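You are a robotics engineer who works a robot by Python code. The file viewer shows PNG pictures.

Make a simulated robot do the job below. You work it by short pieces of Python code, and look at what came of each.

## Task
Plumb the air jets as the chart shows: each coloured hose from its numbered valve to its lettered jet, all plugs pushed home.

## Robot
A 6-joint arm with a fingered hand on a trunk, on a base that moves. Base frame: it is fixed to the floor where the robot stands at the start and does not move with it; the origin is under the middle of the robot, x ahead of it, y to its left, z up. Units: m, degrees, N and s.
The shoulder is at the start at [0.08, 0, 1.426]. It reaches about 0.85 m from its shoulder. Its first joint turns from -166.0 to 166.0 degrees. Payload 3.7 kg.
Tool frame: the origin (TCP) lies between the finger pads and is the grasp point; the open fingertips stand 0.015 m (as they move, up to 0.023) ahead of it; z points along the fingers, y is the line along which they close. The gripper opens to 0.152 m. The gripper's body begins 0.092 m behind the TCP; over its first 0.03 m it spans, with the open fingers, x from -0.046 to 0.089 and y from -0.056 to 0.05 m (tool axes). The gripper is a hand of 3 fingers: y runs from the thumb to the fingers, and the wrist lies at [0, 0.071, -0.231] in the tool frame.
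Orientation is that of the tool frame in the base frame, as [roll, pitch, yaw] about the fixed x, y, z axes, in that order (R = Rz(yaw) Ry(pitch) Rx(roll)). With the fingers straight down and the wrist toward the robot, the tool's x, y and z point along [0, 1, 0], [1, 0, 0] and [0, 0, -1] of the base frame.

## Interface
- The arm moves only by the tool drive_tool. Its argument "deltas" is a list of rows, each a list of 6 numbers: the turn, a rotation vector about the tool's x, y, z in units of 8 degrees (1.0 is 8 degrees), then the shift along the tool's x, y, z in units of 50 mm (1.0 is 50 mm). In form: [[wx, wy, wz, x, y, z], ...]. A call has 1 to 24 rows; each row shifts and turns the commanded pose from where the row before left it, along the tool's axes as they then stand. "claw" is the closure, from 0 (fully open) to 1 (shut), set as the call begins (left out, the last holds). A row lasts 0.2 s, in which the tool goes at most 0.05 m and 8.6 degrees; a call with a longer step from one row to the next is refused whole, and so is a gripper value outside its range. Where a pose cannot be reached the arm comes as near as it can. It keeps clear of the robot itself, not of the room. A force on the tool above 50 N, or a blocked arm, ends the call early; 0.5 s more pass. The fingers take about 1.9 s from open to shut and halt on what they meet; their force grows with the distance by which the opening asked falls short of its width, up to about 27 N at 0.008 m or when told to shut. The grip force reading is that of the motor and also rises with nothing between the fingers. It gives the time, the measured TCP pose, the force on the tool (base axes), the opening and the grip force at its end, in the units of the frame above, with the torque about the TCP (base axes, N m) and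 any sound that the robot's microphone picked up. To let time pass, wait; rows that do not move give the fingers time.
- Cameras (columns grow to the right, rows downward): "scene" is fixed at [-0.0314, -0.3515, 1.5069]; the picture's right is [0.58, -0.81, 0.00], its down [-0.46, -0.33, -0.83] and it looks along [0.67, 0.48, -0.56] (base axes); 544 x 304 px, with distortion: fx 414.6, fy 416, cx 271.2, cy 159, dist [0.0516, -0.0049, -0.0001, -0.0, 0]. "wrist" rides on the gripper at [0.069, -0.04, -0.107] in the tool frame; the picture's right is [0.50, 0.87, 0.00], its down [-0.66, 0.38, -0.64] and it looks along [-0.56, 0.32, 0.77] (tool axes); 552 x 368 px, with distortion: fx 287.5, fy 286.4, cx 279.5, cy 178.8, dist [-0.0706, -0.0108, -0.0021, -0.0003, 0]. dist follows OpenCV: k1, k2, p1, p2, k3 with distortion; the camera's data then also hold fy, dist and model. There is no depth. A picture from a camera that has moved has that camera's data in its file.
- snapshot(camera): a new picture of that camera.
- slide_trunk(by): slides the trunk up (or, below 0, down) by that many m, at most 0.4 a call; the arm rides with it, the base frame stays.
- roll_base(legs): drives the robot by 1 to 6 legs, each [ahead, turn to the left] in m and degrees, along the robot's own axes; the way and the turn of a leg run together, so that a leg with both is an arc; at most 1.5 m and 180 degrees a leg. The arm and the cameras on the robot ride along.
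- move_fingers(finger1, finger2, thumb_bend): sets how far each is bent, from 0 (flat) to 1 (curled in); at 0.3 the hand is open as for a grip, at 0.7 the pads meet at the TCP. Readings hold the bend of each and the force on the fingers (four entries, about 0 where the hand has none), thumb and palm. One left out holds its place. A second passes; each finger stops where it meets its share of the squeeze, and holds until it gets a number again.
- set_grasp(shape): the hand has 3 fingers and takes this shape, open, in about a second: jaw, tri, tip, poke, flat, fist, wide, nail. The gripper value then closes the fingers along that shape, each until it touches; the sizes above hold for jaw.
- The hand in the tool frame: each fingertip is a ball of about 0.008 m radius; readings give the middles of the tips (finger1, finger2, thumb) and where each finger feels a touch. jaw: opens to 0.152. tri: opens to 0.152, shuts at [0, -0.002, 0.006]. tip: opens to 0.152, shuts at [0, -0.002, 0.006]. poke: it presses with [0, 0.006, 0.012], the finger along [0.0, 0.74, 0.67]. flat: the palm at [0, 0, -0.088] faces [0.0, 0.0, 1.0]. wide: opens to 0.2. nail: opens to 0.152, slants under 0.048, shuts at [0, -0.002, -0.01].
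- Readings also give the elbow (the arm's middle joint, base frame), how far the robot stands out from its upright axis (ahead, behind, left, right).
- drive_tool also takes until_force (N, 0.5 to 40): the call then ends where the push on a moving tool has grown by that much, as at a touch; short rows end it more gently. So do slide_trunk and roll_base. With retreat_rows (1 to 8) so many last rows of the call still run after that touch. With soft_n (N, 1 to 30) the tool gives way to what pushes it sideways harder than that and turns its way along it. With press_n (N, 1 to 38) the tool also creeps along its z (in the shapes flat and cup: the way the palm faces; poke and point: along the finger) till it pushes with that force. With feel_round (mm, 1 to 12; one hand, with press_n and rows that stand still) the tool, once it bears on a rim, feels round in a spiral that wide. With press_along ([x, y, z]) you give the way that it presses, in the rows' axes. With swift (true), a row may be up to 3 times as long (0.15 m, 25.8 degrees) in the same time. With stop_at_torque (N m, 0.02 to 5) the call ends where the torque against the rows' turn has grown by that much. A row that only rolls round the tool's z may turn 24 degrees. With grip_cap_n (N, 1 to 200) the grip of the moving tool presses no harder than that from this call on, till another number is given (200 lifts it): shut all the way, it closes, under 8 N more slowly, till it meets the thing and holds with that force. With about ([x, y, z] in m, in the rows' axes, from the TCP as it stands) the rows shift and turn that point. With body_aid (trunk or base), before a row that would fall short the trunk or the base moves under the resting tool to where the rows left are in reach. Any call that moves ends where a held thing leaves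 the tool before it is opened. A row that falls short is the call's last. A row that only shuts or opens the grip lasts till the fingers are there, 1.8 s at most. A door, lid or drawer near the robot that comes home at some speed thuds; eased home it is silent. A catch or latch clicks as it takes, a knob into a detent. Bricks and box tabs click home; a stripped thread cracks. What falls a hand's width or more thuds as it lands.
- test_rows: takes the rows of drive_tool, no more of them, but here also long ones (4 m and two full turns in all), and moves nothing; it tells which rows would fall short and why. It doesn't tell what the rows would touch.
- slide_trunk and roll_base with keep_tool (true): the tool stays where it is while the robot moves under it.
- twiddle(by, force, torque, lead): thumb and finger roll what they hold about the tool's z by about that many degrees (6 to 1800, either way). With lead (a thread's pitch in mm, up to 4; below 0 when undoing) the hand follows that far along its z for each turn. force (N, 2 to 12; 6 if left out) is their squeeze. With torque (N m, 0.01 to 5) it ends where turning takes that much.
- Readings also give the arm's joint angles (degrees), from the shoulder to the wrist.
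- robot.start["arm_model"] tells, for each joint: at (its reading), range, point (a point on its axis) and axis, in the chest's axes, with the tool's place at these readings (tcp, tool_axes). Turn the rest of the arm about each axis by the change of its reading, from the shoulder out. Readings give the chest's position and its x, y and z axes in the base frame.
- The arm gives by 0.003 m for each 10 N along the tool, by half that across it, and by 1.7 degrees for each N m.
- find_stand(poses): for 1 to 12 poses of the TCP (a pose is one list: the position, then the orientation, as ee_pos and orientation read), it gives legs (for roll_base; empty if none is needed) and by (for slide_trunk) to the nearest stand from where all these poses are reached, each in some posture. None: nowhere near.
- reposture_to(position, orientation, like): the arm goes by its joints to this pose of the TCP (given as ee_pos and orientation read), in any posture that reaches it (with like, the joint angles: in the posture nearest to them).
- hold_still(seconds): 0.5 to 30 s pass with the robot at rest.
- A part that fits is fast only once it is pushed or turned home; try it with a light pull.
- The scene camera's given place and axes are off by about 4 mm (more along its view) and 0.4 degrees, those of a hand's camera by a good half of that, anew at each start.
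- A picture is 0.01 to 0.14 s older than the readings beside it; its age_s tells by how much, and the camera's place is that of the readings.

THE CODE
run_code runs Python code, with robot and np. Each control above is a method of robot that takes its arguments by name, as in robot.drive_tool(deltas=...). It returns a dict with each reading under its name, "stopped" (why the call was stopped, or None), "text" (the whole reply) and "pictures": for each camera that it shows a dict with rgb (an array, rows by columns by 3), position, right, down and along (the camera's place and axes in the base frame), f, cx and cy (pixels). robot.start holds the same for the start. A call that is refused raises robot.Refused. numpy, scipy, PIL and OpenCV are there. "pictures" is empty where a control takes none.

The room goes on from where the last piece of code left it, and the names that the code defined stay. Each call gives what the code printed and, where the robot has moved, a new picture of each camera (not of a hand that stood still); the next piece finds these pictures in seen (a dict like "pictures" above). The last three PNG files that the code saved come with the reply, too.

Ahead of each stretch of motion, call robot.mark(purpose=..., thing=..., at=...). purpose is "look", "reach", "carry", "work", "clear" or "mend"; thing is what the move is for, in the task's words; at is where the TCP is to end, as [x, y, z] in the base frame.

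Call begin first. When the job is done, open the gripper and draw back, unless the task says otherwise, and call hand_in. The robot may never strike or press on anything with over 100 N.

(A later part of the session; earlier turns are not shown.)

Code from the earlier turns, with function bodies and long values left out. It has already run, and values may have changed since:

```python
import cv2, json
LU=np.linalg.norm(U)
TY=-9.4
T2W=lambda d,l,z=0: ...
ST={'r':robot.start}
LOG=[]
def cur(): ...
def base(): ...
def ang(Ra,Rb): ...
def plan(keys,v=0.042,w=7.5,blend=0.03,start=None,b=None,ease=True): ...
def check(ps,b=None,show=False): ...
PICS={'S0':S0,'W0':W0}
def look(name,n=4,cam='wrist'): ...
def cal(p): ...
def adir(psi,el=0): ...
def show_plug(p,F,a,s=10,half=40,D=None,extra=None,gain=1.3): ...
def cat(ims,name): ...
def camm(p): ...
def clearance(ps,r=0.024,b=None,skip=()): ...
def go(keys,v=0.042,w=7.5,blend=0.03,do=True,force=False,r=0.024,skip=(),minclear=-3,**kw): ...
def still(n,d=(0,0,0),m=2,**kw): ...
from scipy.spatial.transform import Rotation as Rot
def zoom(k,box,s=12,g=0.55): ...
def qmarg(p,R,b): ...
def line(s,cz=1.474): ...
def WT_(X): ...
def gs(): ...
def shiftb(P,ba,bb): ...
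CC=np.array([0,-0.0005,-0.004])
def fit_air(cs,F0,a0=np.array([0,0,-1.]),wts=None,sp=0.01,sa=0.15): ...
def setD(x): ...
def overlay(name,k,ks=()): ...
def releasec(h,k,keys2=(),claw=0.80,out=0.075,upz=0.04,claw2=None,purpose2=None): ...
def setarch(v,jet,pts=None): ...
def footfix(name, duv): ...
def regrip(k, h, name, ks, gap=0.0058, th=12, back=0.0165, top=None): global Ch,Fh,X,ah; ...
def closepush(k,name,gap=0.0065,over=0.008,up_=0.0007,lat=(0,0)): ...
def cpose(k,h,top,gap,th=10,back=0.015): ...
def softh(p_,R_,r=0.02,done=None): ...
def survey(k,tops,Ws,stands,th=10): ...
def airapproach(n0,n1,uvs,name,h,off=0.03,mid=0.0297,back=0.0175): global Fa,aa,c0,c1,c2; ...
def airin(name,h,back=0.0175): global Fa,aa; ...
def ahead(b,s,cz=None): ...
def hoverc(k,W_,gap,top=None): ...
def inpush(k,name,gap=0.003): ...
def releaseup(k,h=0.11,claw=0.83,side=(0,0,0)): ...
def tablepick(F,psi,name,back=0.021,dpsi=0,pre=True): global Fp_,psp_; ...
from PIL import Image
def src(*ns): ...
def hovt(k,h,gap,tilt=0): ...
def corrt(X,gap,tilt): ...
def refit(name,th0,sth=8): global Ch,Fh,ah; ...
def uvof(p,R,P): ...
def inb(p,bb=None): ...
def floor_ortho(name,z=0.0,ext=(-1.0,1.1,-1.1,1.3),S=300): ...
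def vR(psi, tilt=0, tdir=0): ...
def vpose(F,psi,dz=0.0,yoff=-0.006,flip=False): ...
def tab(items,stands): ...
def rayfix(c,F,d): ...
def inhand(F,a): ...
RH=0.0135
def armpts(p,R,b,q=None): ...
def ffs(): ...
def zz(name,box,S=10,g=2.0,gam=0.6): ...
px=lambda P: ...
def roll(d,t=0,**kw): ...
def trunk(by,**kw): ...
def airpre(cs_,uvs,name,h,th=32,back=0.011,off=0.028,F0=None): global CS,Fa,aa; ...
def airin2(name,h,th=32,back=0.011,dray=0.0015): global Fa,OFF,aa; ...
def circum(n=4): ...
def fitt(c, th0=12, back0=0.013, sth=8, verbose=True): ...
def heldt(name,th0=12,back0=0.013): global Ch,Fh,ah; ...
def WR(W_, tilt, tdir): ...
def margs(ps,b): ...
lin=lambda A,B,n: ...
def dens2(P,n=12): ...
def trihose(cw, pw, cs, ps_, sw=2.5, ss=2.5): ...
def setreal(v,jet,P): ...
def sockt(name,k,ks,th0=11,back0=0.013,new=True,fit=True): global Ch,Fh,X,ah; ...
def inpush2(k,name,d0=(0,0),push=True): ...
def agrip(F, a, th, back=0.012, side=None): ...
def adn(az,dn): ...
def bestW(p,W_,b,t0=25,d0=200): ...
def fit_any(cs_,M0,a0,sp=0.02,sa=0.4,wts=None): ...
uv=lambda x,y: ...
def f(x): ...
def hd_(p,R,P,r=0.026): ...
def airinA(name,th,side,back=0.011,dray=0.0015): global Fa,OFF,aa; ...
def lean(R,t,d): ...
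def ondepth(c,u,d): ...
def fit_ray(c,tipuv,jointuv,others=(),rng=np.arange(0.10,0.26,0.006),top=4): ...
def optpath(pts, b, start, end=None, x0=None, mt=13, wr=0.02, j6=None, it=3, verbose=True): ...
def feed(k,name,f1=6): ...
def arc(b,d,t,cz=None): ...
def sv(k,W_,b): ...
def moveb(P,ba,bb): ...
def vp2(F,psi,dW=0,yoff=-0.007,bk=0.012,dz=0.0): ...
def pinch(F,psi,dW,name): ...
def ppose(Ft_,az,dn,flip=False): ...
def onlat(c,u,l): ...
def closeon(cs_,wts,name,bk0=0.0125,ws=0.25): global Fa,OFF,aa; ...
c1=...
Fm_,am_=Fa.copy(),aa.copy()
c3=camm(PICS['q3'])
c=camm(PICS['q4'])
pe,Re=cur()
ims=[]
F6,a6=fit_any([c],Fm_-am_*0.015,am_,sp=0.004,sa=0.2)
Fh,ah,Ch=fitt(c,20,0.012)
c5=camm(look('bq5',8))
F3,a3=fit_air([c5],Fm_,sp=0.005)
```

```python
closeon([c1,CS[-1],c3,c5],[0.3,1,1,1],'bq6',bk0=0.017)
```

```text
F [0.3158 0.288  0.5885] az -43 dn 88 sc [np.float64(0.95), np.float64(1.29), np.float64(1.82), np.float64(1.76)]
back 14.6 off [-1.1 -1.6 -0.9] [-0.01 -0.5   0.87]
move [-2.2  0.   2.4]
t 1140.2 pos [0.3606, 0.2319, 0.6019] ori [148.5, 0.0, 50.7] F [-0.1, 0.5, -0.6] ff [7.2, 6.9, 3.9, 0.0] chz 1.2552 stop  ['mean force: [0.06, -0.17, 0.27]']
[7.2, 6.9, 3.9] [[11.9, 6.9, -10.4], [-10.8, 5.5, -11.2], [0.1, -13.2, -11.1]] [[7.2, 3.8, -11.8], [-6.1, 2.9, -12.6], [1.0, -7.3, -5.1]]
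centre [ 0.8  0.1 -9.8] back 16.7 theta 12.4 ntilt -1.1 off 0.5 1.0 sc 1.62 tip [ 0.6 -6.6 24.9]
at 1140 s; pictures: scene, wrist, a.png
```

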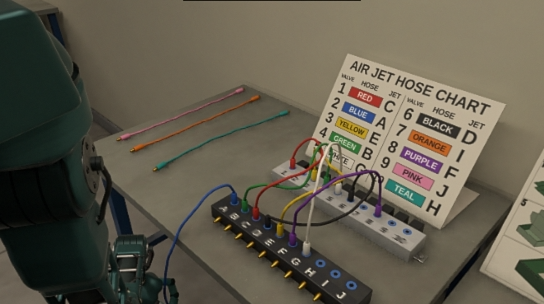

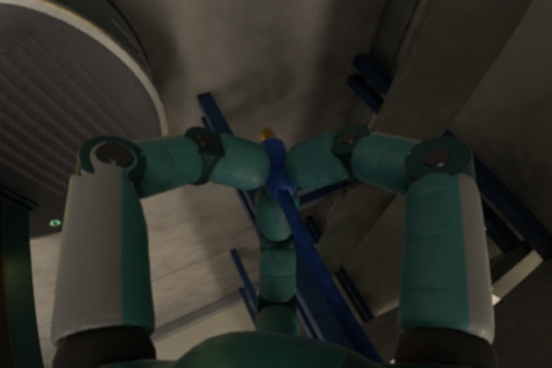

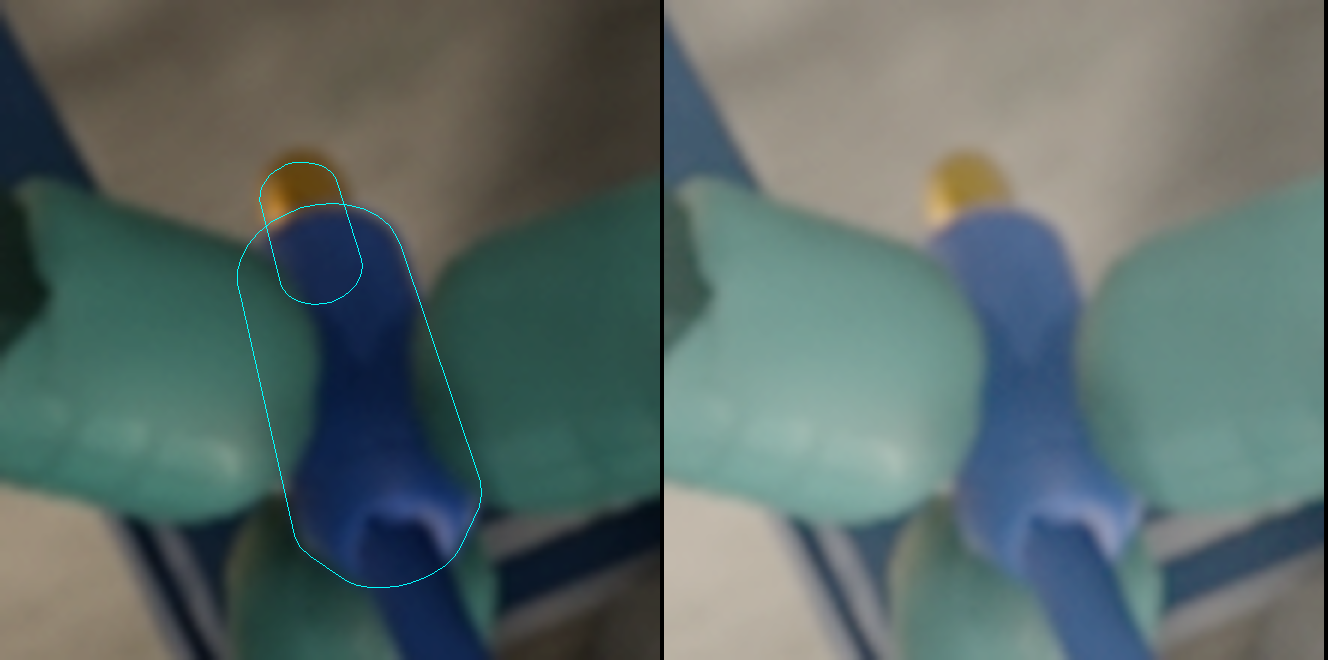

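```python
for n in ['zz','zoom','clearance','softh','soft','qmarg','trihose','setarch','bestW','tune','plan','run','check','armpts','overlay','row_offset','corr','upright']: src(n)
s=look('bs0',12,'scene')
Image.fromarray(zoom('bs0',(190,120,430,300),6,0.8)).save('a.png')
```

```text
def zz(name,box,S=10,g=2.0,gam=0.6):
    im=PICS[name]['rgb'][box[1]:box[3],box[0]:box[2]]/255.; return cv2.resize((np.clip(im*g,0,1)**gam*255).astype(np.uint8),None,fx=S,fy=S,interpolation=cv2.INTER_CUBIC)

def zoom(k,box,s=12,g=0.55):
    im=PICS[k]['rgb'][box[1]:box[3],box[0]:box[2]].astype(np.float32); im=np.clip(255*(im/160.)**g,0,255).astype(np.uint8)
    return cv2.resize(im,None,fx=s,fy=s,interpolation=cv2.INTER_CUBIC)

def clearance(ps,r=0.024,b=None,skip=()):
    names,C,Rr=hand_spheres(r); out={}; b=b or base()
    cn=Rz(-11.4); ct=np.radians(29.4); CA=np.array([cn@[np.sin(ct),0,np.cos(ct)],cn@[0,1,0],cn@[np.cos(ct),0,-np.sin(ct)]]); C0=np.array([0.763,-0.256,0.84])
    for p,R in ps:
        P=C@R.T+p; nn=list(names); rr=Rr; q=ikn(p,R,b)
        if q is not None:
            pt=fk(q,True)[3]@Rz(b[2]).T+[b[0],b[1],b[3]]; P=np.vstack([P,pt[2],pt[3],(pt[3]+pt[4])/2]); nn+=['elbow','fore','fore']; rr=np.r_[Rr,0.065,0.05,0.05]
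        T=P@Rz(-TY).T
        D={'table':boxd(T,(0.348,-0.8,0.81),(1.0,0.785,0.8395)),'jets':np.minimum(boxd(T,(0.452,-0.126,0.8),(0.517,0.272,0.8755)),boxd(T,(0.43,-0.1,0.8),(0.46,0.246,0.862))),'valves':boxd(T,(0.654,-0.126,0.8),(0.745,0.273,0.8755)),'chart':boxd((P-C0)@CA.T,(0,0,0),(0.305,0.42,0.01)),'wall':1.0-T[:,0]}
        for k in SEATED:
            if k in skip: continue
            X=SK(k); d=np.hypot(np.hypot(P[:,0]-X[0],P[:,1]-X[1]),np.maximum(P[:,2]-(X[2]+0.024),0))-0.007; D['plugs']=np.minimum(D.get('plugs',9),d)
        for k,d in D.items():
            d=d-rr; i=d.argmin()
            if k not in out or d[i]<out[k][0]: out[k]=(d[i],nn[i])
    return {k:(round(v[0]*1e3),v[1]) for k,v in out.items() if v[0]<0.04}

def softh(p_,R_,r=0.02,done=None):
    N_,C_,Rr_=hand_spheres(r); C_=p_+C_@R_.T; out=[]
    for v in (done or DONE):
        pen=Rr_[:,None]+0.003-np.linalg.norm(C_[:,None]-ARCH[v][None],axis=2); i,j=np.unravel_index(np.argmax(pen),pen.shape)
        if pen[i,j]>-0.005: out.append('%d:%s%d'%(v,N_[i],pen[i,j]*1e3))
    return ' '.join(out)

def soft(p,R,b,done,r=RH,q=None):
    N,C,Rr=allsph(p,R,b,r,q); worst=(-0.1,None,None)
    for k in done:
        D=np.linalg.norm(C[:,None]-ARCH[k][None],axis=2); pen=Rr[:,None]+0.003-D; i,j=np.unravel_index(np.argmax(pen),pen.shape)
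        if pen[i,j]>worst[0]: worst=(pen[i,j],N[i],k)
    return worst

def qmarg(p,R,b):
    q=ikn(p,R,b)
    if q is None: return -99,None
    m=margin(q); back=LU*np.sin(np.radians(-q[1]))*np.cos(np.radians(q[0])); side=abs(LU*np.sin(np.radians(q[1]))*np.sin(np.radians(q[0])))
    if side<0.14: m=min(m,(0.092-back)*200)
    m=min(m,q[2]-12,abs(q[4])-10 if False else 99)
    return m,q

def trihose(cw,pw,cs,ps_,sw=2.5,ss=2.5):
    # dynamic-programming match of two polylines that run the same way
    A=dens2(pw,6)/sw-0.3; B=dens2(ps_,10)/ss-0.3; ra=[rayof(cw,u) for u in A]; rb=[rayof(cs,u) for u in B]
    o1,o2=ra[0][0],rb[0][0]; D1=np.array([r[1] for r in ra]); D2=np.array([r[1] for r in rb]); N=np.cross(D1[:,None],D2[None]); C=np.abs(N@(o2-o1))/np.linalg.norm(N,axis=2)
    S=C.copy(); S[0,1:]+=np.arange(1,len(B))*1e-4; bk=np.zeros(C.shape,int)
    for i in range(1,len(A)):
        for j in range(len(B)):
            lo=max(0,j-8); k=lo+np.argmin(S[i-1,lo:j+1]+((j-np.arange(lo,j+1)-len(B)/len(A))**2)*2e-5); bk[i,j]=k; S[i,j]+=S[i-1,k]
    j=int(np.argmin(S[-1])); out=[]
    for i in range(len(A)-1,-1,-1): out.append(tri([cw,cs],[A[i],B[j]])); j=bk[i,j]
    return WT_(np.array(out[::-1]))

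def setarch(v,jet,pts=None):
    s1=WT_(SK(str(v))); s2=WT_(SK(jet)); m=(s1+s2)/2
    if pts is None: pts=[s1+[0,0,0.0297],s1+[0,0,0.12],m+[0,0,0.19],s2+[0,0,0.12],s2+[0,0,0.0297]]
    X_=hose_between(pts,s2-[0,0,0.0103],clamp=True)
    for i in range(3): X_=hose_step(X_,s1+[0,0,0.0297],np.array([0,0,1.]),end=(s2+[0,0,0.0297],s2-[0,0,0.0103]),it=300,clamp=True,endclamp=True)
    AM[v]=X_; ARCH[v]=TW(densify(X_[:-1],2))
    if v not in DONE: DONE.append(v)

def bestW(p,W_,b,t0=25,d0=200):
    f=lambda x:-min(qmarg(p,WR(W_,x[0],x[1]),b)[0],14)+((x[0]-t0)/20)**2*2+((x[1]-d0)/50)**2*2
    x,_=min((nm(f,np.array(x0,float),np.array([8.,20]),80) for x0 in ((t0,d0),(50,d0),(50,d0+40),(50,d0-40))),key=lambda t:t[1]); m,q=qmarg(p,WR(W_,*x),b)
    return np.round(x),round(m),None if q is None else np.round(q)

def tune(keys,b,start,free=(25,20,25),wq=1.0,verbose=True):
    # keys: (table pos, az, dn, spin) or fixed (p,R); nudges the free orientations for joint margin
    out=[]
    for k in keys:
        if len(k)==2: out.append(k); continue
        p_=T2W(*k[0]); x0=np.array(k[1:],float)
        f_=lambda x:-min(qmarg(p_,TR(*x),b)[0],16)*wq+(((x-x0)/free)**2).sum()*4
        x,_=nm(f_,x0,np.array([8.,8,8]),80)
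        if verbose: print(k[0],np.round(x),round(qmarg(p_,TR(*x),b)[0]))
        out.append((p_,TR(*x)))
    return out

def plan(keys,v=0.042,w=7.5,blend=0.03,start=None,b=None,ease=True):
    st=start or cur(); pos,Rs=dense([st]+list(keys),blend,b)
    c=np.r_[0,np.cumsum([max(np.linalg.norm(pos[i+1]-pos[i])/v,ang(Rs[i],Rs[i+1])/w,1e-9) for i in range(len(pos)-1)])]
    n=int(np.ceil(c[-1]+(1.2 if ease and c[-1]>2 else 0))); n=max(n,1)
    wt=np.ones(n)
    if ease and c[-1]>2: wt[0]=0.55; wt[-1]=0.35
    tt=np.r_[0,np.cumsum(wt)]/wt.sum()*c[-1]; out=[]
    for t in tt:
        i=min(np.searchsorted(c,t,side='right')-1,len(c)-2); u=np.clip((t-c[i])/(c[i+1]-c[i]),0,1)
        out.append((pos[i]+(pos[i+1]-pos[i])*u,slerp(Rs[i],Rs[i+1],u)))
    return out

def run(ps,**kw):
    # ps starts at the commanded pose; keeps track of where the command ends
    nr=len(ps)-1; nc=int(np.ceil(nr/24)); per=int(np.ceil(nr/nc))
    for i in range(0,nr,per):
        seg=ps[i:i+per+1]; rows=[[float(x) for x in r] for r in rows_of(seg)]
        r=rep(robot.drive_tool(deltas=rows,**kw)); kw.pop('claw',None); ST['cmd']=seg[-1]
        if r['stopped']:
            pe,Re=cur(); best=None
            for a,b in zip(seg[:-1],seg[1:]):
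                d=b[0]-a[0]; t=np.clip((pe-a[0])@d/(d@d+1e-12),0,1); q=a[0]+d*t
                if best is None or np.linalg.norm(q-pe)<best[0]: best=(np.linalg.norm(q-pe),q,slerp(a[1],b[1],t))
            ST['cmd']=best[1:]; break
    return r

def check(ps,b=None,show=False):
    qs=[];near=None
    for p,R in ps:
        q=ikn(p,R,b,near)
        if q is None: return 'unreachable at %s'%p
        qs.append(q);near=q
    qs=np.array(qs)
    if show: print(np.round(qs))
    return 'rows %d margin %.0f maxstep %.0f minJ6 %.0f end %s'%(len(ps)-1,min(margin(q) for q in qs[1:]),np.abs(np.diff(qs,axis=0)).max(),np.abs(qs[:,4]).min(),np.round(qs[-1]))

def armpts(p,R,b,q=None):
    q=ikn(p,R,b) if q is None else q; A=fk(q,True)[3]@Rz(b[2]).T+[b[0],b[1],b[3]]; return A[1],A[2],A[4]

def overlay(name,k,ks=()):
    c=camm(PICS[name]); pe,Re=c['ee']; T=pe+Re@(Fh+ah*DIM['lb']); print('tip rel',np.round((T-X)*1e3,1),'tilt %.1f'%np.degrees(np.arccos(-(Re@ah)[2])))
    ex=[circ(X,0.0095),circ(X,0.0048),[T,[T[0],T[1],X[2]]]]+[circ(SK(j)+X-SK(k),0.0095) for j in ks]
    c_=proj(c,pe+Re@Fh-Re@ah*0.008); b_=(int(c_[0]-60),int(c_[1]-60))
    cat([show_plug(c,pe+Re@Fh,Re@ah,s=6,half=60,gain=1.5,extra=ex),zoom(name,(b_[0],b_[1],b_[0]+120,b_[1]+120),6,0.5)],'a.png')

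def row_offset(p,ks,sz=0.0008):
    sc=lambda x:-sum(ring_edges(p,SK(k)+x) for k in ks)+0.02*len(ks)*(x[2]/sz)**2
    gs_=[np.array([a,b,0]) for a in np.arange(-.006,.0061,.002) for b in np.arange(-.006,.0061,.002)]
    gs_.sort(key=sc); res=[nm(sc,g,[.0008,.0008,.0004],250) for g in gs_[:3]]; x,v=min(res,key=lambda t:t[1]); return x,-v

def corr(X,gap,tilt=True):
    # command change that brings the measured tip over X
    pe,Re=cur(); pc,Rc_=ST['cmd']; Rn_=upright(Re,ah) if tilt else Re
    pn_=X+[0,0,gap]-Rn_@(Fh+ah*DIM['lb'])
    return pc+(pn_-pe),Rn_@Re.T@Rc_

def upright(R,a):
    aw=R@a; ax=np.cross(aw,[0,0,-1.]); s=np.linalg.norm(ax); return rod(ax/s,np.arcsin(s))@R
at 1140 s; pictures: a.png
```

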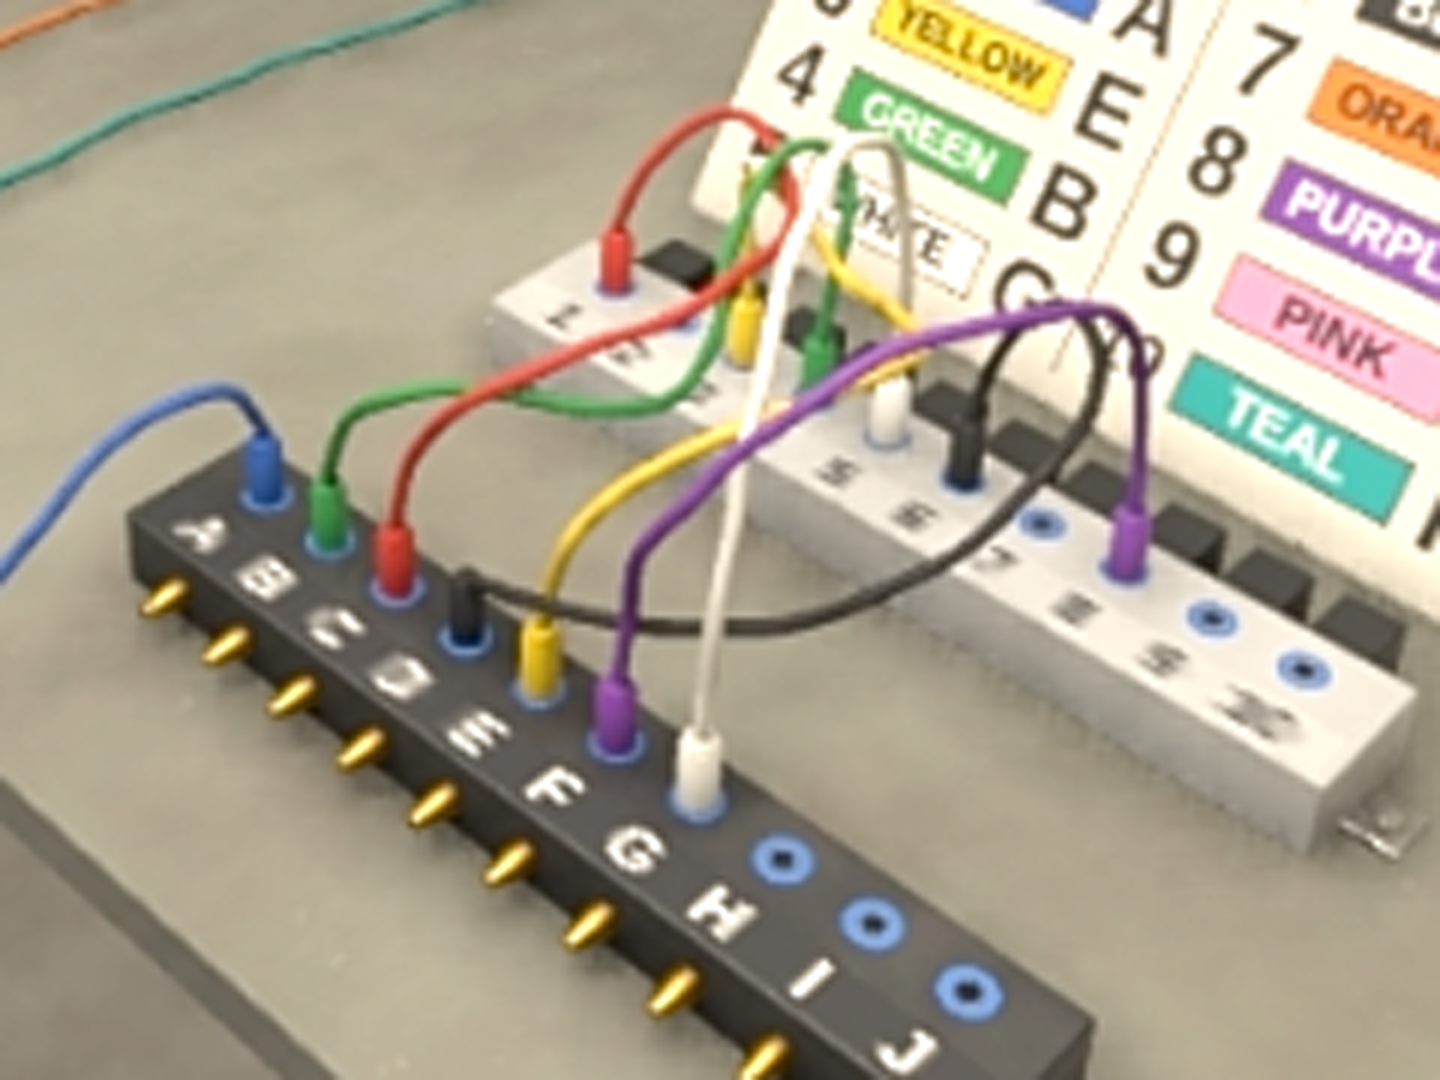

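```python
ks=['s3','v4','p0','v8','b0','b2','b6','a1','a3']
ims=[np.clip(PICS[k]['rgb']*1.2,0,255).astype(np.uint8) if PICS[k]['rgb'].shape[0]==368 else cv2.resize(np.clip(PICS[k]['rgb']*1.2,0,255).astype(np.uint8),(552,368)) for k in ks]
for im,k in zip(ims,ks): cv2.putText(im,k,(5,25),0,0.9,(255,255,0),2)
Image.fromarray(np.vstack([np.hstack(ims[i:i+3]) for i in (0,3,6)])).save('a.png')
```

```text
at 1140 s; pictures: a.png
```

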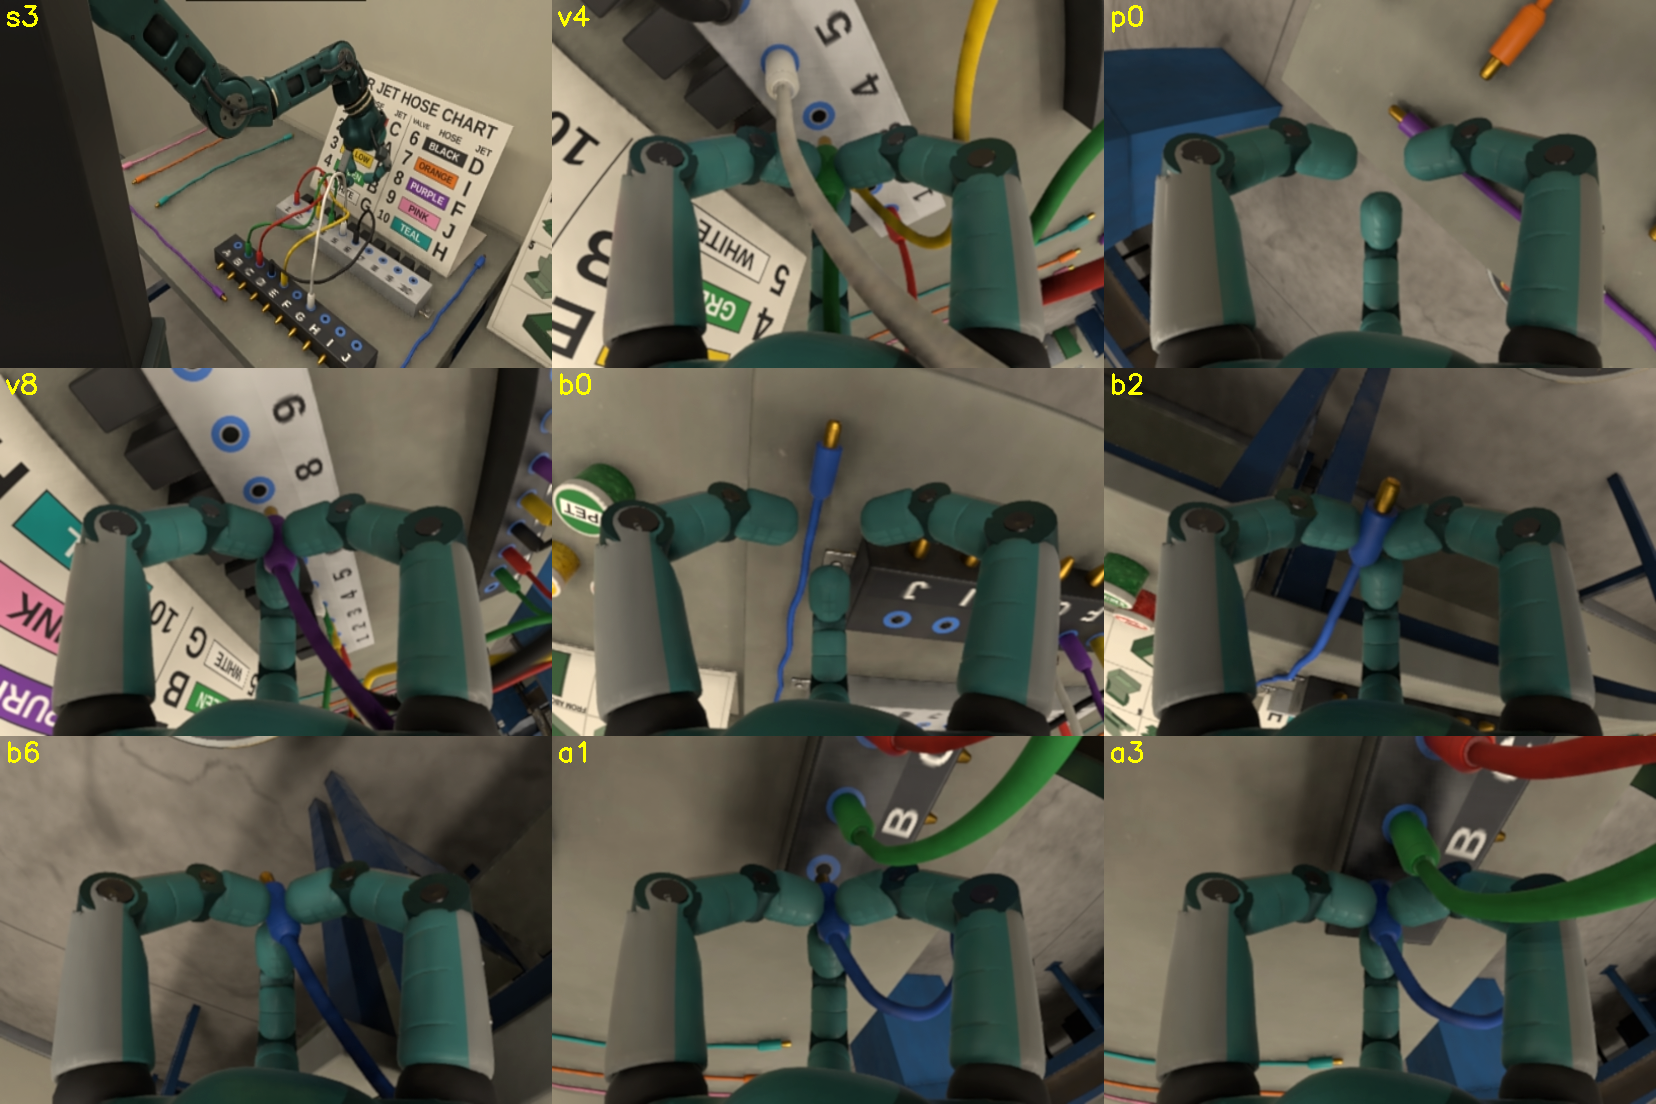

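```python
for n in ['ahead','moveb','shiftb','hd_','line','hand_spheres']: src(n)
print(RH, ST['top'])
b0=base(); print(np.round(WT_([b0[0],b0[1],0]),3),b0[2]-TY)
k1=(T2W(0.28,0.27,0.65),WR(-20,36,175))
go([k1],do=False,r=RH)
bh=(b0[0],b0[1],b0[2],1.474); dz=1.474-b0[3]
st=(k1[0]+[0,0,dz],k1[1]); print(qmarg(*st,bh))
ks1=optpath([(0.305,0.27,0.965),(0.37,0.25,1.06)],bh,st,None,x0=[(45,-32,-15),(108,-22,-8)])
ps=plan(ks1,start=st,b=bh); print(check(ps,bh),clearance(ps,RH,bh))
hd=b0[2]; dv=adir(hd)*0.17; b2=(b0[0]+dv[0],b0[1]+dv[1],hd,1.474); print(np.round(WT_([b2[0],b2[1],0]),3))
ph,Rh_=hoverc('2',120,0.02); print(np.round(WT_(ph),3),qmarg(ph,Rh_,b2),clearance([(ph,Rh_)],RH,b2))
for d_,z_ in [(0.775,0.93),(0.775,1.0),(0.74,1.06),(0.66,1.09)]:
    for t_ in (0,10,18):
        p_=T2W(d_,0.21,z_); R_=lean(Rh_,t_,190); print(d_,z_,t_,round(qmarg(p_,R_,b2)[0]),clearance([(p_,R_)],RH,b2))
```

```text
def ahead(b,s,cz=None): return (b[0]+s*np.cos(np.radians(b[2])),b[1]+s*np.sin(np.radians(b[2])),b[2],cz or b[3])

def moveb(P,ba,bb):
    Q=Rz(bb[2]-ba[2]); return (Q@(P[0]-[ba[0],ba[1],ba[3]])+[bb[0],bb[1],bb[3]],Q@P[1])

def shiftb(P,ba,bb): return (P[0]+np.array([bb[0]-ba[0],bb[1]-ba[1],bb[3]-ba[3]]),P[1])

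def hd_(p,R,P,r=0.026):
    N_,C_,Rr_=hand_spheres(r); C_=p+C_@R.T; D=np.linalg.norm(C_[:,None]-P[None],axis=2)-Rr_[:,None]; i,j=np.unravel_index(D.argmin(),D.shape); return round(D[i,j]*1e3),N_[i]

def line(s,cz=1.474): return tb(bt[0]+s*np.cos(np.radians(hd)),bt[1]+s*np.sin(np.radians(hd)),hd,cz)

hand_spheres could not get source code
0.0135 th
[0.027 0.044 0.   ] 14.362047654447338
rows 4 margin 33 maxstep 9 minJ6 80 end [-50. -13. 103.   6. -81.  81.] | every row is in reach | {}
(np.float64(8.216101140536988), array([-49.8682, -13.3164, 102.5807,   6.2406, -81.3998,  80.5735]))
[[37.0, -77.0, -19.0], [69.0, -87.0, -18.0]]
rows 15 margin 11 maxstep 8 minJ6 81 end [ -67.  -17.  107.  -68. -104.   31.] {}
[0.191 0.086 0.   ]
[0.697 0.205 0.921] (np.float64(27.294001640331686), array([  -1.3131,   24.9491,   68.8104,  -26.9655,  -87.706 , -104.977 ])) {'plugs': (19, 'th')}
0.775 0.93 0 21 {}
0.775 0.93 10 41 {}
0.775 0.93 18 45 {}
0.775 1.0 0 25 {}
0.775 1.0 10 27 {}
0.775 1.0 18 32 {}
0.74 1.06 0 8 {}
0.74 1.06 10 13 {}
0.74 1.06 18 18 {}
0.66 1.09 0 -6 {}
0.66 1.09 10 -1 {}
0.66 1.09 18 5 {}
at 1140 s; pictures: scene, wrist
```

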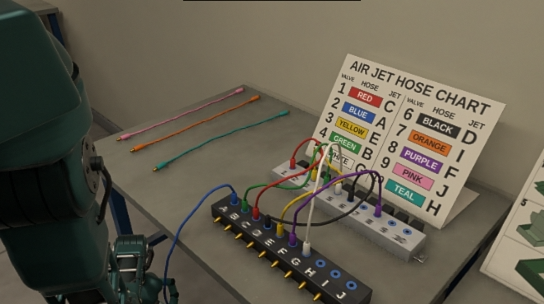

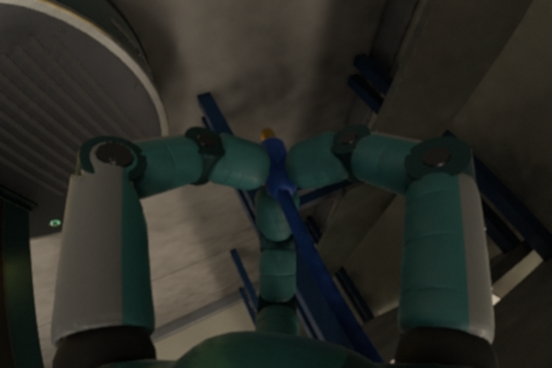

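```python
hd=45.; bb_=line(-0.38); print(np.round(WT_([bb_[0],bb_[1],0]),3),bb_[2]-TY)
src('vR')
def unWR(R):
    z=-WT_(R[:,2]); tilt=np.degrees(np.arccos(z[2])); td=np.degrees(np.arctan2(z[1],z[0]))%360
    Ws=np.arange(-180,360,1.); e=[ang(WR(w,tilt,td),R) for w in Ws[:360]]; return round(Ws[int(np.argmin(e))]),round(tilt),round(td)
def showlog(t0,t1):
    for r in LOG:
        if t0<=r['time_s']<=t1:
            R=Rot.from_euler('xyz',r['orientation'],degrees=True).as_matrix(); print(r['time_s'],np.round(WT_(np.array(r['ee_pos'])),3),unWR(R),np.round(WT_(np.array(r['chest position'])),3),np.round(r['joint angles'] if 'joint angles' in r else r['joints']))
print(list(LOG[-1].keys()))
```

```text
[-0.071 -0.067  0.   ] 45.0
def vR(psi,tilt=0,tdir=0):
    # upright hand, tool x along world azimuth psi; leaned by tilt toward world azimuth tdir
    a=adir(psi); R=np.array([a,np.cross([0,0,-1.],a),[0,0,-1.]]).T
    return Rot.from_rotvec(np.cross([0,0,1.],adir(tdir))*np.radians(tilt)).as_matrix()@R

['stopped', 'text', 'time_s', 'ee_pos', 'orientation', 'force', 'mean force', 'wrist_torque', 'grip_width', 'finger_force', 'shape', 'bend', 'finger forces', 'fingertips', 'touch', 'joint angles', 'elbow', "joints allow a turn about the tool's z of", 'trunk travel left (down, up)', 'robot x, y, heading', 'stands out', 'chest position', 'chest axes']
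at 1140 s; pictures: none, as the robot has not moved
```

```python
showlog(575,600); print(); showlog(835,862); print(); showlog(1035,1062)
```

```text
575.5 [0.302 0.154 0.606] (-55, 33, 125) [0.001 0.002 1.219] [ 10.  -7.   0.  96.   7. -89.  91.]
576.7 [0.319 0.126 0.603] (-55, 33, 125) [0.001 0.002 1.219] [ 17.  -7.   0.  96.   7. -89.  83.]
578.6 [0.319 0.126 0.603] (-55, 33, 125) [0.001 0.002 1.219] [ 17.  -7.   0.  96.   7. -89.  83.]
580.4 [0.255 0.271 0.697] (-55, 28, 125) [0.002 0.002 1.219] [ -10.    1.    0.  108.   11. -105.  114.]
584.1 [0.256 0.27  0.954] (-55, 28, 125) [0.002 0.002 1.472] [ -10.    2.    0.  109.   11. -106.  114.]
586.3 [0.397 0.414 0.954] (-55, 28, 125) [0.143 0.147 1.473] [ -10.    2.    0.  109.   11. -106.  114.]
589.7 [0.581 0.297 1.088] (-135, 2, 219) [0.141 0.146 1.472] [  39.   15.    0.  121.   25. -100.  154.]
592.6 [0.695 0.129 0.917] (-142, 10, 46) [0.141 0.146 1.472] [ 56.  34.   0.  52.  23. -66. 125.]
593.7 [0.696 0.13  0.9  ] (-142, 10, 38) [0.141 0.146 1.472] [ 57.  37.   0.  43.  26. -62. 122.]
595.7 [0.697 0.129 0.892] (-142, 10, 38) [0.142 0.146 1.472] [ 57.  37.   0.  40.  26. -60. 121.]
597.6 [0.697 0.13  0.885] (-142, 9, 38) [0.141 0.146 1.473] [ 57.  40.   0.  34.  28. -56. 118.]
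598.9 [0.697 0.13  0.895] (-142, 10, 38) [0.142 0.146 1.472] [ 57.  37.   0.  41.  26. -60. 121.]

835.6 [ 0.285 -0.019  0.914] (-20, 36, 175) [-0.068 -0.066  1.472] [  51.  -14.    0.  113.   10. -102.   13.]
840.1 [ 0.336 -0.181  1.139] (118, 26, 180) [-0.068 -0.066  1.472] [  72.    6.    0.  140.  -14.  -91. -143.]
842.5 [0.57  0.056 1.141] (118, 26, 180) [0.165 0.17  1.471] [  72.    6.    0.  140.  -14.  -91. -143.]
855.7 [0.701 0.096 0.916] (120, 11, 320) [0.168 0.171 1.47 ] [  57.   36.    0.   49.  -26.  -68. -127.]
856.8 [0.699 0.094 0.898] (120, 10, 318) [0.168 0.171 1.47 ] [  57.   35.    0.   46.  -27.  -64. -125.]
858.1 [0.698 0.095 0.892] (120, 10, 317) [0.167 0.171 1.472] [  57.   36.    0.   42.  -27.  -62. -124.]
860.1 [0.697 0.095 0.882] (120, 9, 316) [0.164 0.173 1.472] [  57.   38.    0.   36.  -29.  -58. -121.]
861.3 [0.699 0.096 0.89 ] (120, 10, 317) [0.167 0.172 1.471] [  57.   36.    0.   41.  -28.  -61. -123.]

1039.4 [0.279 0.04  0.649] (-20, 36, 175) [-0.063 -0.06   1.257] [ 36. -15.   0. 103.  10. -89.  26.]
1042.6 [0.281 0.041 0.865] (-20, 36, 175) [-0.062 -0.06   1.47 ] [ 36. -15.   0. 104.  10. -90.  26.]
1046.5 [ 0.351 -0.081  1.052] (105, 26, 196) [-0.062 -0.06   1.47 ] [  54.   -4.    0.  131.  -26.  -88. -113.]
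1049.0 [ 0.538 -0.139  1.052] (75, 26, 166) [0.192 0.087 1.469] [  54.   -4.    0.  131.  -27.  -89. -113.]
1052.1 [ 0.694 -0.017  0.917] (130, 13, 316) [0.192 0.086 1.471] [  29.   24.    0.   71.  -17.  -74. -143.]
1052.6 [ 0.694 -0.017  0.917] (130, 13, 315) [0.192 0.086 1.471] [  29.   24.    0.   71.  -17.  -73. -143.]
1053.9 [ 0.697 -0.016  0.901] (130, 7, 330) [0.192 0.086 1.471] [  26.   21.    0.   71.  -24.  -68. -138.]
1054.4 [ 0.697 -0.016  0.901] (130, 7, 330) [0.192 0.086 1.471] [  26.   21.    0.   71.  -23.  -68. -138.]
1056.4 [ 0.697 -0.018  0.892] (130, 8, 329) [0.19  0.087 1.47 ] [  27.   21.    0.   68.  -24.  -66. -138.]
1058.5 [ 0.698 -0.018  0.882] (130, 7, 327) [0.188 0.089 1.471] [  27.   22.    0.   65.  -24.  -63. -136.]
1059.2 [ 0.697 -0.018  0.883] (130, 7, 328) [0.19  0.088 1.47 ] [  27.   21.    0.   66.  -24.  -64. -136.]
1060.5 [ 0.696 -0.017  0.891] (130, 7, 330) [0.191 0.087 1.471] [  27.   21.    0.   68.  -24.  -66. -137.]
at 1140 s; pictures: none, as the robot has not moved
```

```python
for p_,W_ in [((0.28,0.27,0.87),-20),((0.30,0.29,0.87),-20),((0.31,0.31,0.965),40),((0.33,0.33,0.965),40),((0.37,0.33,1.05),100),((0.40,0.30,1.05),105),((0.42,0.30,1.06),115)]:
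    print(p_,W_,bestW(T2W(*p_),W_,bh,t0=30,d0=210))
print(LU); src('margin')
```

```text
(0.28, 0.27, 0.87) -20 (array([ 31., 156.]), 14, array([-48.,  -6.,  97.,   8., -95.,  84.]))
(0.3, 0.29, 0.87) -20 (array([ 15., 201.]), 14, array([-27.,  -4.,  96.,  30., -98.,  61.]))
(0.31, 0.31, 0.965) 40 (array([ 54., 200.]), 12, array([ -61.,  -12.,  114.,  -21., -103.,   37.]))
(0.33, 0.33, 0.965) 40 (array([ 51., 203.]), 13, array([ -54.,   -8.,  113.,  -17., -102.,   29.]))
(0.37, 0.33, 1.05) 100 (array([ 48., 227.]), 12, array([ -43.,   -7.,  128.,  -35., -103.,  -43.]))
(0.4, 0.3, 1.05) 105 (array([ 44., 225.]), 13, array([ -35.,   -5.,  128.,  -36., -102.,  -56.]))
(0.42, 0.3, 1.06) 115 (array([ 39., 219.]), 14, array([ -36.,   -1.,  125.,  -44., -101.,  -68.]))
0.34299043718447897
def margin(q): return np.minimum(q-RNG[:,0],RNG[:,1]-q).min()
at 1140 s; pictures: none, as the robot has not moved
```

```python
for p_,W_ in [((0.29,0.26,0.87),-20),((0.32,0.24,0.965),40),((0.34,0.23,0.98),50),((0.40,0.19,1.07),105),((0.41,0.20,1.08),112),((0.42,0.20,1.08),115)]:
    print(p_,W_,bestW(T2W(*p_),W_,bh,t0=30,d0=205))
for p_,W_ in [((0.60,0.23,1.08),118),((0.66,0.22,1.08),120),((0.70,0.22,1.07),120),((0.74,0.21,1.05),120)]:
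    print(p_,W_,bestW(T2W(*p_),W_,b2,t0=15,d0=200))
```

```text
(0.29, 0.26, 0.87) -20 (array([ 31., 154.]), 14, array([-45.,  -5.,  97.,   9., -96.,  81.]))
(0.32, 0.24, 0.965) 40 (array([ 66., 205.]), 28, array([-55., -30., 119., -26., -77.,  38.]))
(0.34, 0.23, 0.98) 50 (array([ 54., 192.]), 6, array([ -52.,  -17.,  120.,  -31., -109.,   20.]))
(0.4, 0.19, 1.07) 105 (array([ 35., 212.]), 8, array([ -23.,   -9.,  139.,  -42., -107.,  -77.]))
(0.41, 0.2, 1.08) 112 (array([ 36., 203.]), 10, array([ -29.,   -8.,  137.,  -51., -105.,  -80.]))
(0.42, 0.2, 1.08) 115 (array([ 34., 202.]), 12, array([ -28.,   -6.,  135.,  -51., -103.,  -84.]))
(0.6, 0.23, 1.08) 118 (array([ 32., 198.]), 14, array([ -25.,   -4.,  133.,  -52., -101.,  -91.]))
(0.66, 0.22, 1.08) 120 (array([ 24., 199.]), 14, array([ -14.,    9.,  122.,  -45., -101., -104.]))
(0.7, 0.22, 1.07) 120 (array([ 17., 199.]), 14, array([ -10.,   17.,  109.,  -42., -101., -107.]))
(0.74, 0.21, 1.05) 120 (array([ 15., 200.]), 20, array([  -7.,   22.,   97.,  -40.,  -95., -106.]))
at 1140 s; pictures: none, as the robot has not moved
```

```python
k1=(T2W(0.285,0.26,0.65),WR(-20,32,160))
print(clearance([(k1[0]+[0,0,z],k1[1]) for z in np.arange(0,0.23,0.02)],RH,bh))
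st=(k1[0]+[0,0,dz],k1[1])
ks1=[(T2W(0.315,0.255,0.965),WR(40,58,200)),(T2W(0.42,0.20,1.08),WR(112,37,203))]
ps=plan(ks1,start=st,b=bh); print(check(ps,bh,show=True),clearance(ps,RH,bh))
```

```text
{'table': (32, 'f1')}
[[ -46.   -8.   99.    8.  -93.   81.]
 [ -47.   -9.  101.    6.  -93.   78.]
 [ -49.  -11.  104.    3.  -93.   74.]
 [ -51.  -13.  107.   -0.  -93.   69.]
 [ -52.  -15.  109.   -4.  -93.   64.]
 [ -54.  -17.  112.   -7.  -93.   58.]
 [ -55.  -18.  114.  -11.  -94.   53.]
 [ -56.  -20.  116.  -15.  -94.   47.]
 [ -56.  -21.  118.  -19.  -94.   42.]
 [ -57.  -22.  119.  -23.  -94.   35.]
 [ -54.  -23.  122.  -26.  -95.   25.]
 [ -50.  -24.  124.  -28.  -96.   14.]
 [ -46.  -23.  127.  -31.  -96.    3.]
 [ -42.  -23.  129.  -34.  -97.   -9.]
 [ -39.  -21.  131.  -37.  -98.  -20.]
 [ -36.  -20.  132.  -39.  -99.  -32.]
 [ -34.  -17.  134.  -42. -100.  -43.]
 [ -31.  -15.  135.  -45. -101.  -54.]
 [ -30.  -12.  135.  -47. -101.  -65.]
 [ -28.   -9.  135.  -50. -102.  -75.]
 [ -28.   -7.  135.  -51. -102.  -79.]]
rows 20 margin 12 maxstep 12 minJ6 93 end [ -28.   -7.  135.  -51. -102.  -79.] {}
at 1140 s; pictures: none, as the robot has not moved
```

```python
robot.mark(purpose='carry',thing='blue hose plug to valve 2',at=[float(x) for x in ph])
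go([k1],r=RH,claw=1.0,grip_cap_n=14); trunk(1.474-base()[3]); gs()
ks1=[(T2W(0.33,0.255,0.965),WR(40,54,198)),(T2W(0.42,0.20,1.08),WR(112,37,203))]
go(ks1,r=RH,until_force=None) if False else go(ks1,r=RH); gs()
```

```text
rows 2 margin 22 maxstep 11 minJ6 80 end [-46.  -8.  99.   8. -93.  81.] | every row is in reach | {}
t 1141.1 pos [0.3235, 0.2127, 0.6476] ori [148.4, -0.2, 60.8] F [0.8, -0.6, -0.4] ff [10.3, 10.4, 7.2, 0.0] chz 1.2552 stop  []
t 1144.2 pos [0.3258, 0.2102, 0.8674] ori [148.3, -0.1, 60.7] F [0.2, -0.6, 0.6] ff [10.9, 10.3, 7.4, 0.1] chz 1.4735 stop  []
[10.9, 10.3, 7.4] [[11.9, 6.9, -10.4], [-10.8, 5.5, -11.2], [-0.5, -12.0, -12.1]] [[7.4, 3.9, -10.7], [-6.3, 3.3, -12.0], [-0.2, -5.5, -9.3]]
rows 20 margin 11 maxstep 11 minJ6 92 end [ -28.   -8.  136.  -51. -102.  -79.] | every row is in reach | {}
t 1148.6 pos [0.4448, 0.1302, 1.0805] ori [179.6, 37.2, -167.3] F [-0.5, 1.0, -1.1] ff [11.4, 11.6, 9.3, 0.0] chz 1.4734 stop  []
[11.4, 11.6, 9.3] [[11.9, 6.9, -10.4], [-9.6, 6.9, -10.9], [0.0, -12.0, -11.1]] [[7.5, 4.0, -11.4], [-5.4, 2.8, -11.5], [1.3, -6.1, -8.0]]
at 1149 s; pictures: scene, wrist
```

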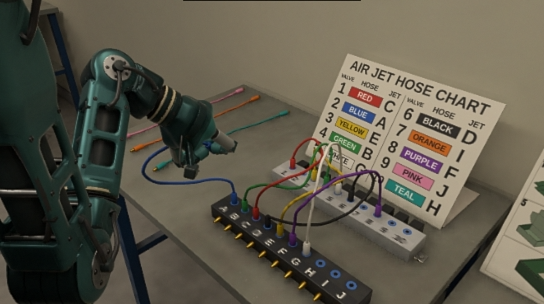

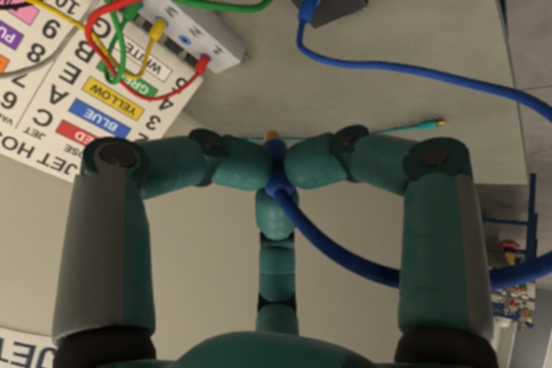

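```python
cw=camm(look('bw1',8)); cs=camm(look('bs1',10,'scene')) if False else look('bs1',10,'scene')
b0=base(); b2=ahead(b0,0.17); P_=shiftb(cur(),b0,b2); print(np.round(WT_(P_[0]),3),clearance([P_],RH,b2),np.round(WT_(np.array(ST['r']['elbow'])),3),np.round(WT_(np.array(armpts(*P_,b2))),3))
Image.fromarray(zoom('bw1',(0,0,280,140),5,0.8)).save('a.png')
Image.fromarray(zoom('bs1',(220,125,370,235),9,0.8)).save('b.png'); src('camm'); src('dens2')
```

```text
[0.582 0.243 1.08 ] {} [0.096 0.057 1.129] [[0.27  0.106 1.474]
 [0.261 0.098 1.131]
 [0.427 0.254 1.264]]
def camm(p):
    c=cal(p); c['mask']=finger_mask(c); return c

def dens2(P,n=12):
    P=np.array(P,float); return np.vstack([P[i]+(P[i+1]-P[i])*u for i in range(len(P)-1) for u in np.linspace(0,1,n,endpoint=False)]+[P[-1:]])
at 1149 s; pictures: a.png, b.png
```

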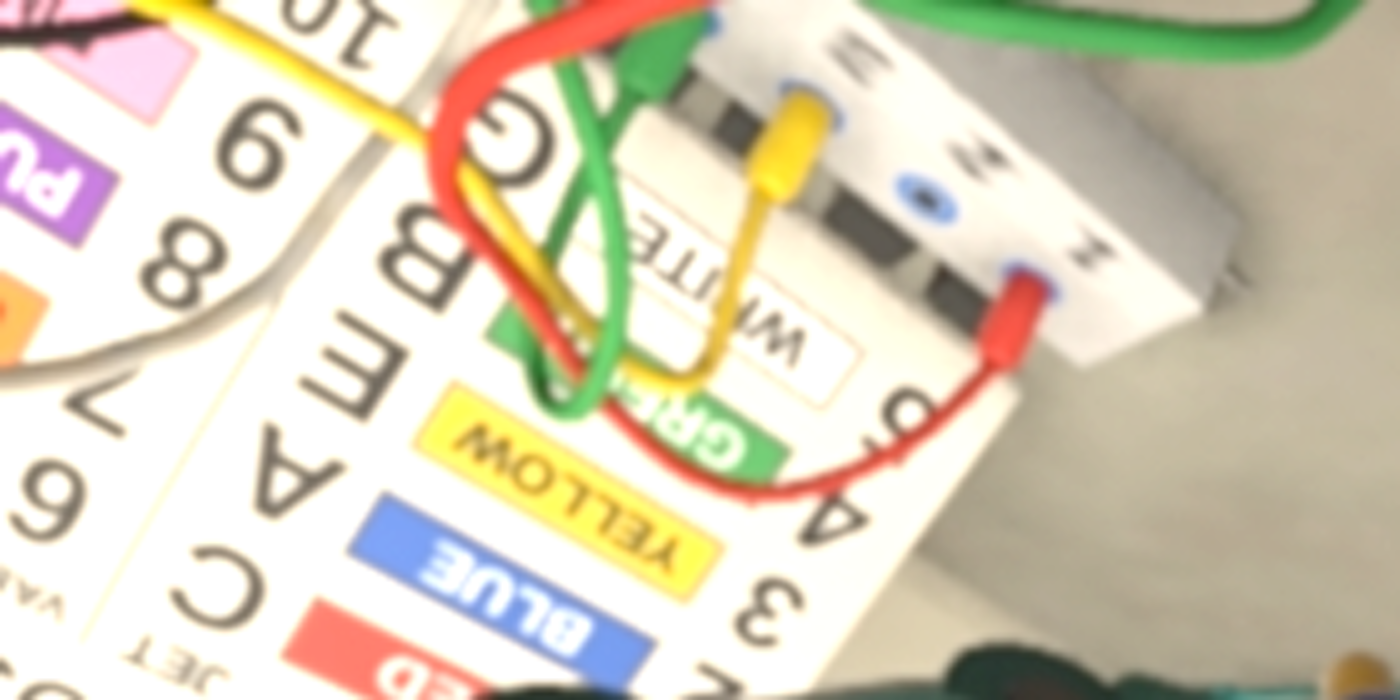

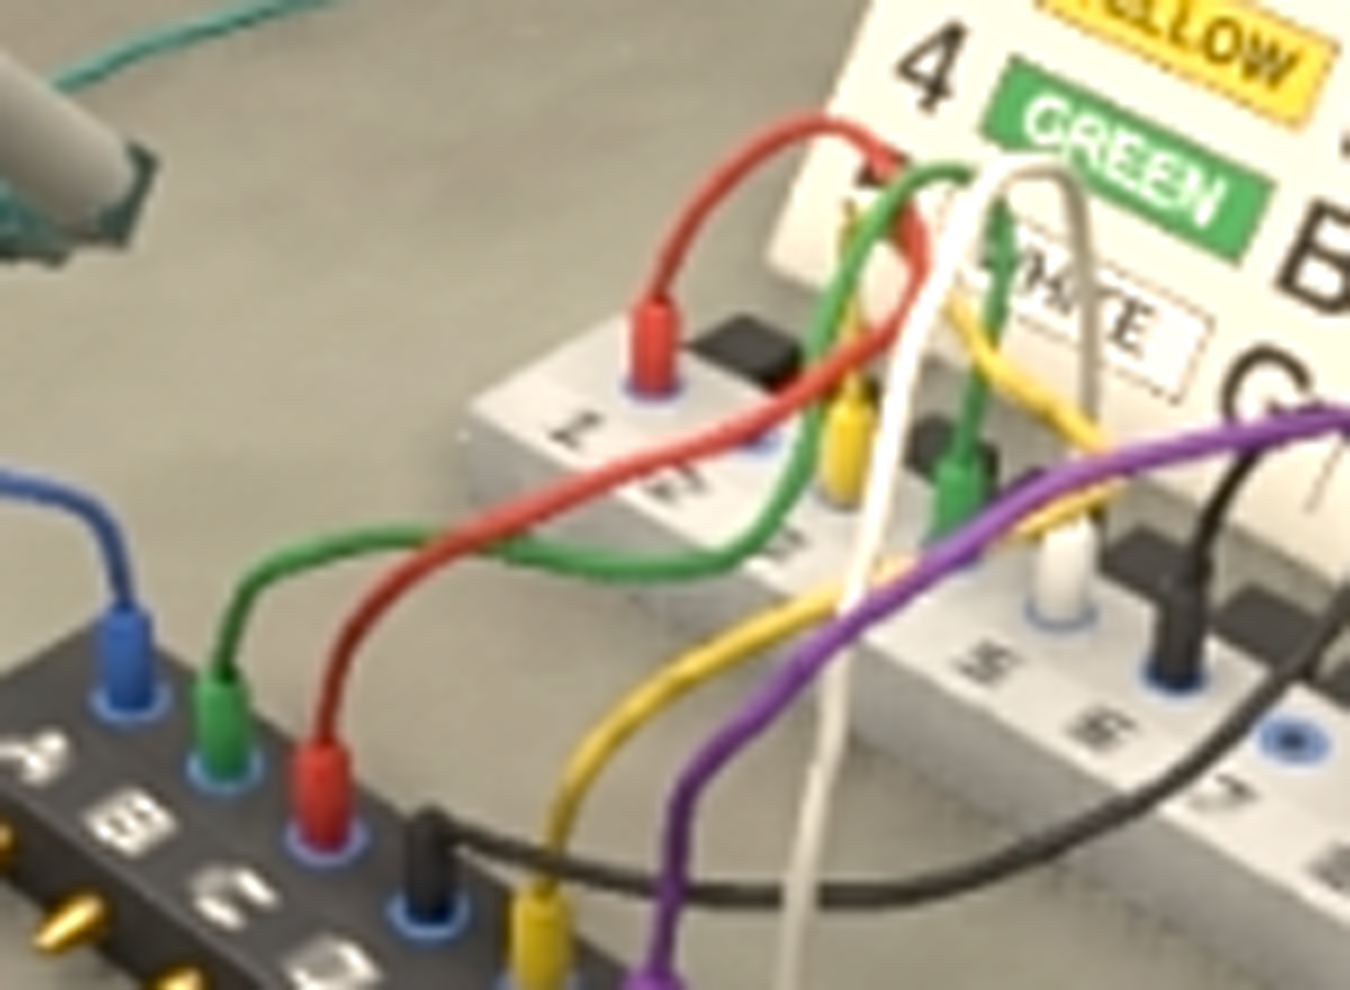

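```python
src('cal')
cs=cal(PICS['bs1']) if False else PICS['bs1']
def Z(P,x0,y0,s): return [((x/s+x0)*2.5,(y/s+y0)*2.5) for x,y in P]
rw=Z([(1000,365),(940,425),(860,473),(770,495),(690,470),(600,395),(520,290),(450,195),(445,130),(480,70),(570,30),(680,0)],0,0,5)
rs=Z([(657,300),(685,230),(740,160),(815,122),(870,140),(905,190),(922,260),(890,330),(800,395),(690,450),(560,505),(430,570)],220,125,9)
try:
    RED=trihose(cw,rw,cal(cs),rs); 
except Exception as e:
    print(e); RED=trihose(cw,rw,cs,rs)
print(np.round(RED[::5],3))
gw=Z([(630,95),(575,190),(540,290),(535,370),(570,408),(605,370),(620,280),(600,170),(570,70),(535,0)],0,0,5)
gs2=Z([(962,455),(985,340),(1000,250),(995,195),(960,172),(910,185),(860,250),(825,340),(800,460),(750,550),(650,572)],220,125,9)
GRN=trihose(cw,gw,cal(cs),gs2); print(np.round(GRN[::5],3))
```

```text
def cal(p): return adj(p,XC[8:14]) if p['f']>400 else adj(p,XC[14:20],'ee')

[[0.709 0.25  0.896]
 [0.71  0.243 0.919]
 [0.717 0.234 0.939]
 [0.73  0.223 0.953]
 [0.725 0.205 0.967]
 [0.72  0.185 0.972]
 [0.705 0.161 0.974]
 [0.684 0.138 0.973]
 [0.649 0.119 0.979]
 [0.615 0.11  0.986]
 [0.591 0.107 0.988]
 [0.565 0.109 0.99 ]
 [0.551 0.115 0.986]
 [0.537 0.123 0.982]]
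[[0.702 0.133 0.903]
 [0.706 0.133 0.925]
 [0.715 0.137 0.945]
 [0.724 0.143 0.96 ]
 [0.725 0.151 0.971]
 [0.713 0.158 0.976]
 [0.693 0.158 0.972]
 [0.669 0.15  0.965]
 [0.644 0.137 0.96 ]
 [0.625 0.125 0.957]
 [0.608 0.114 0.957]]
at 1149 s; pictures: none, as the robot has not moved
```

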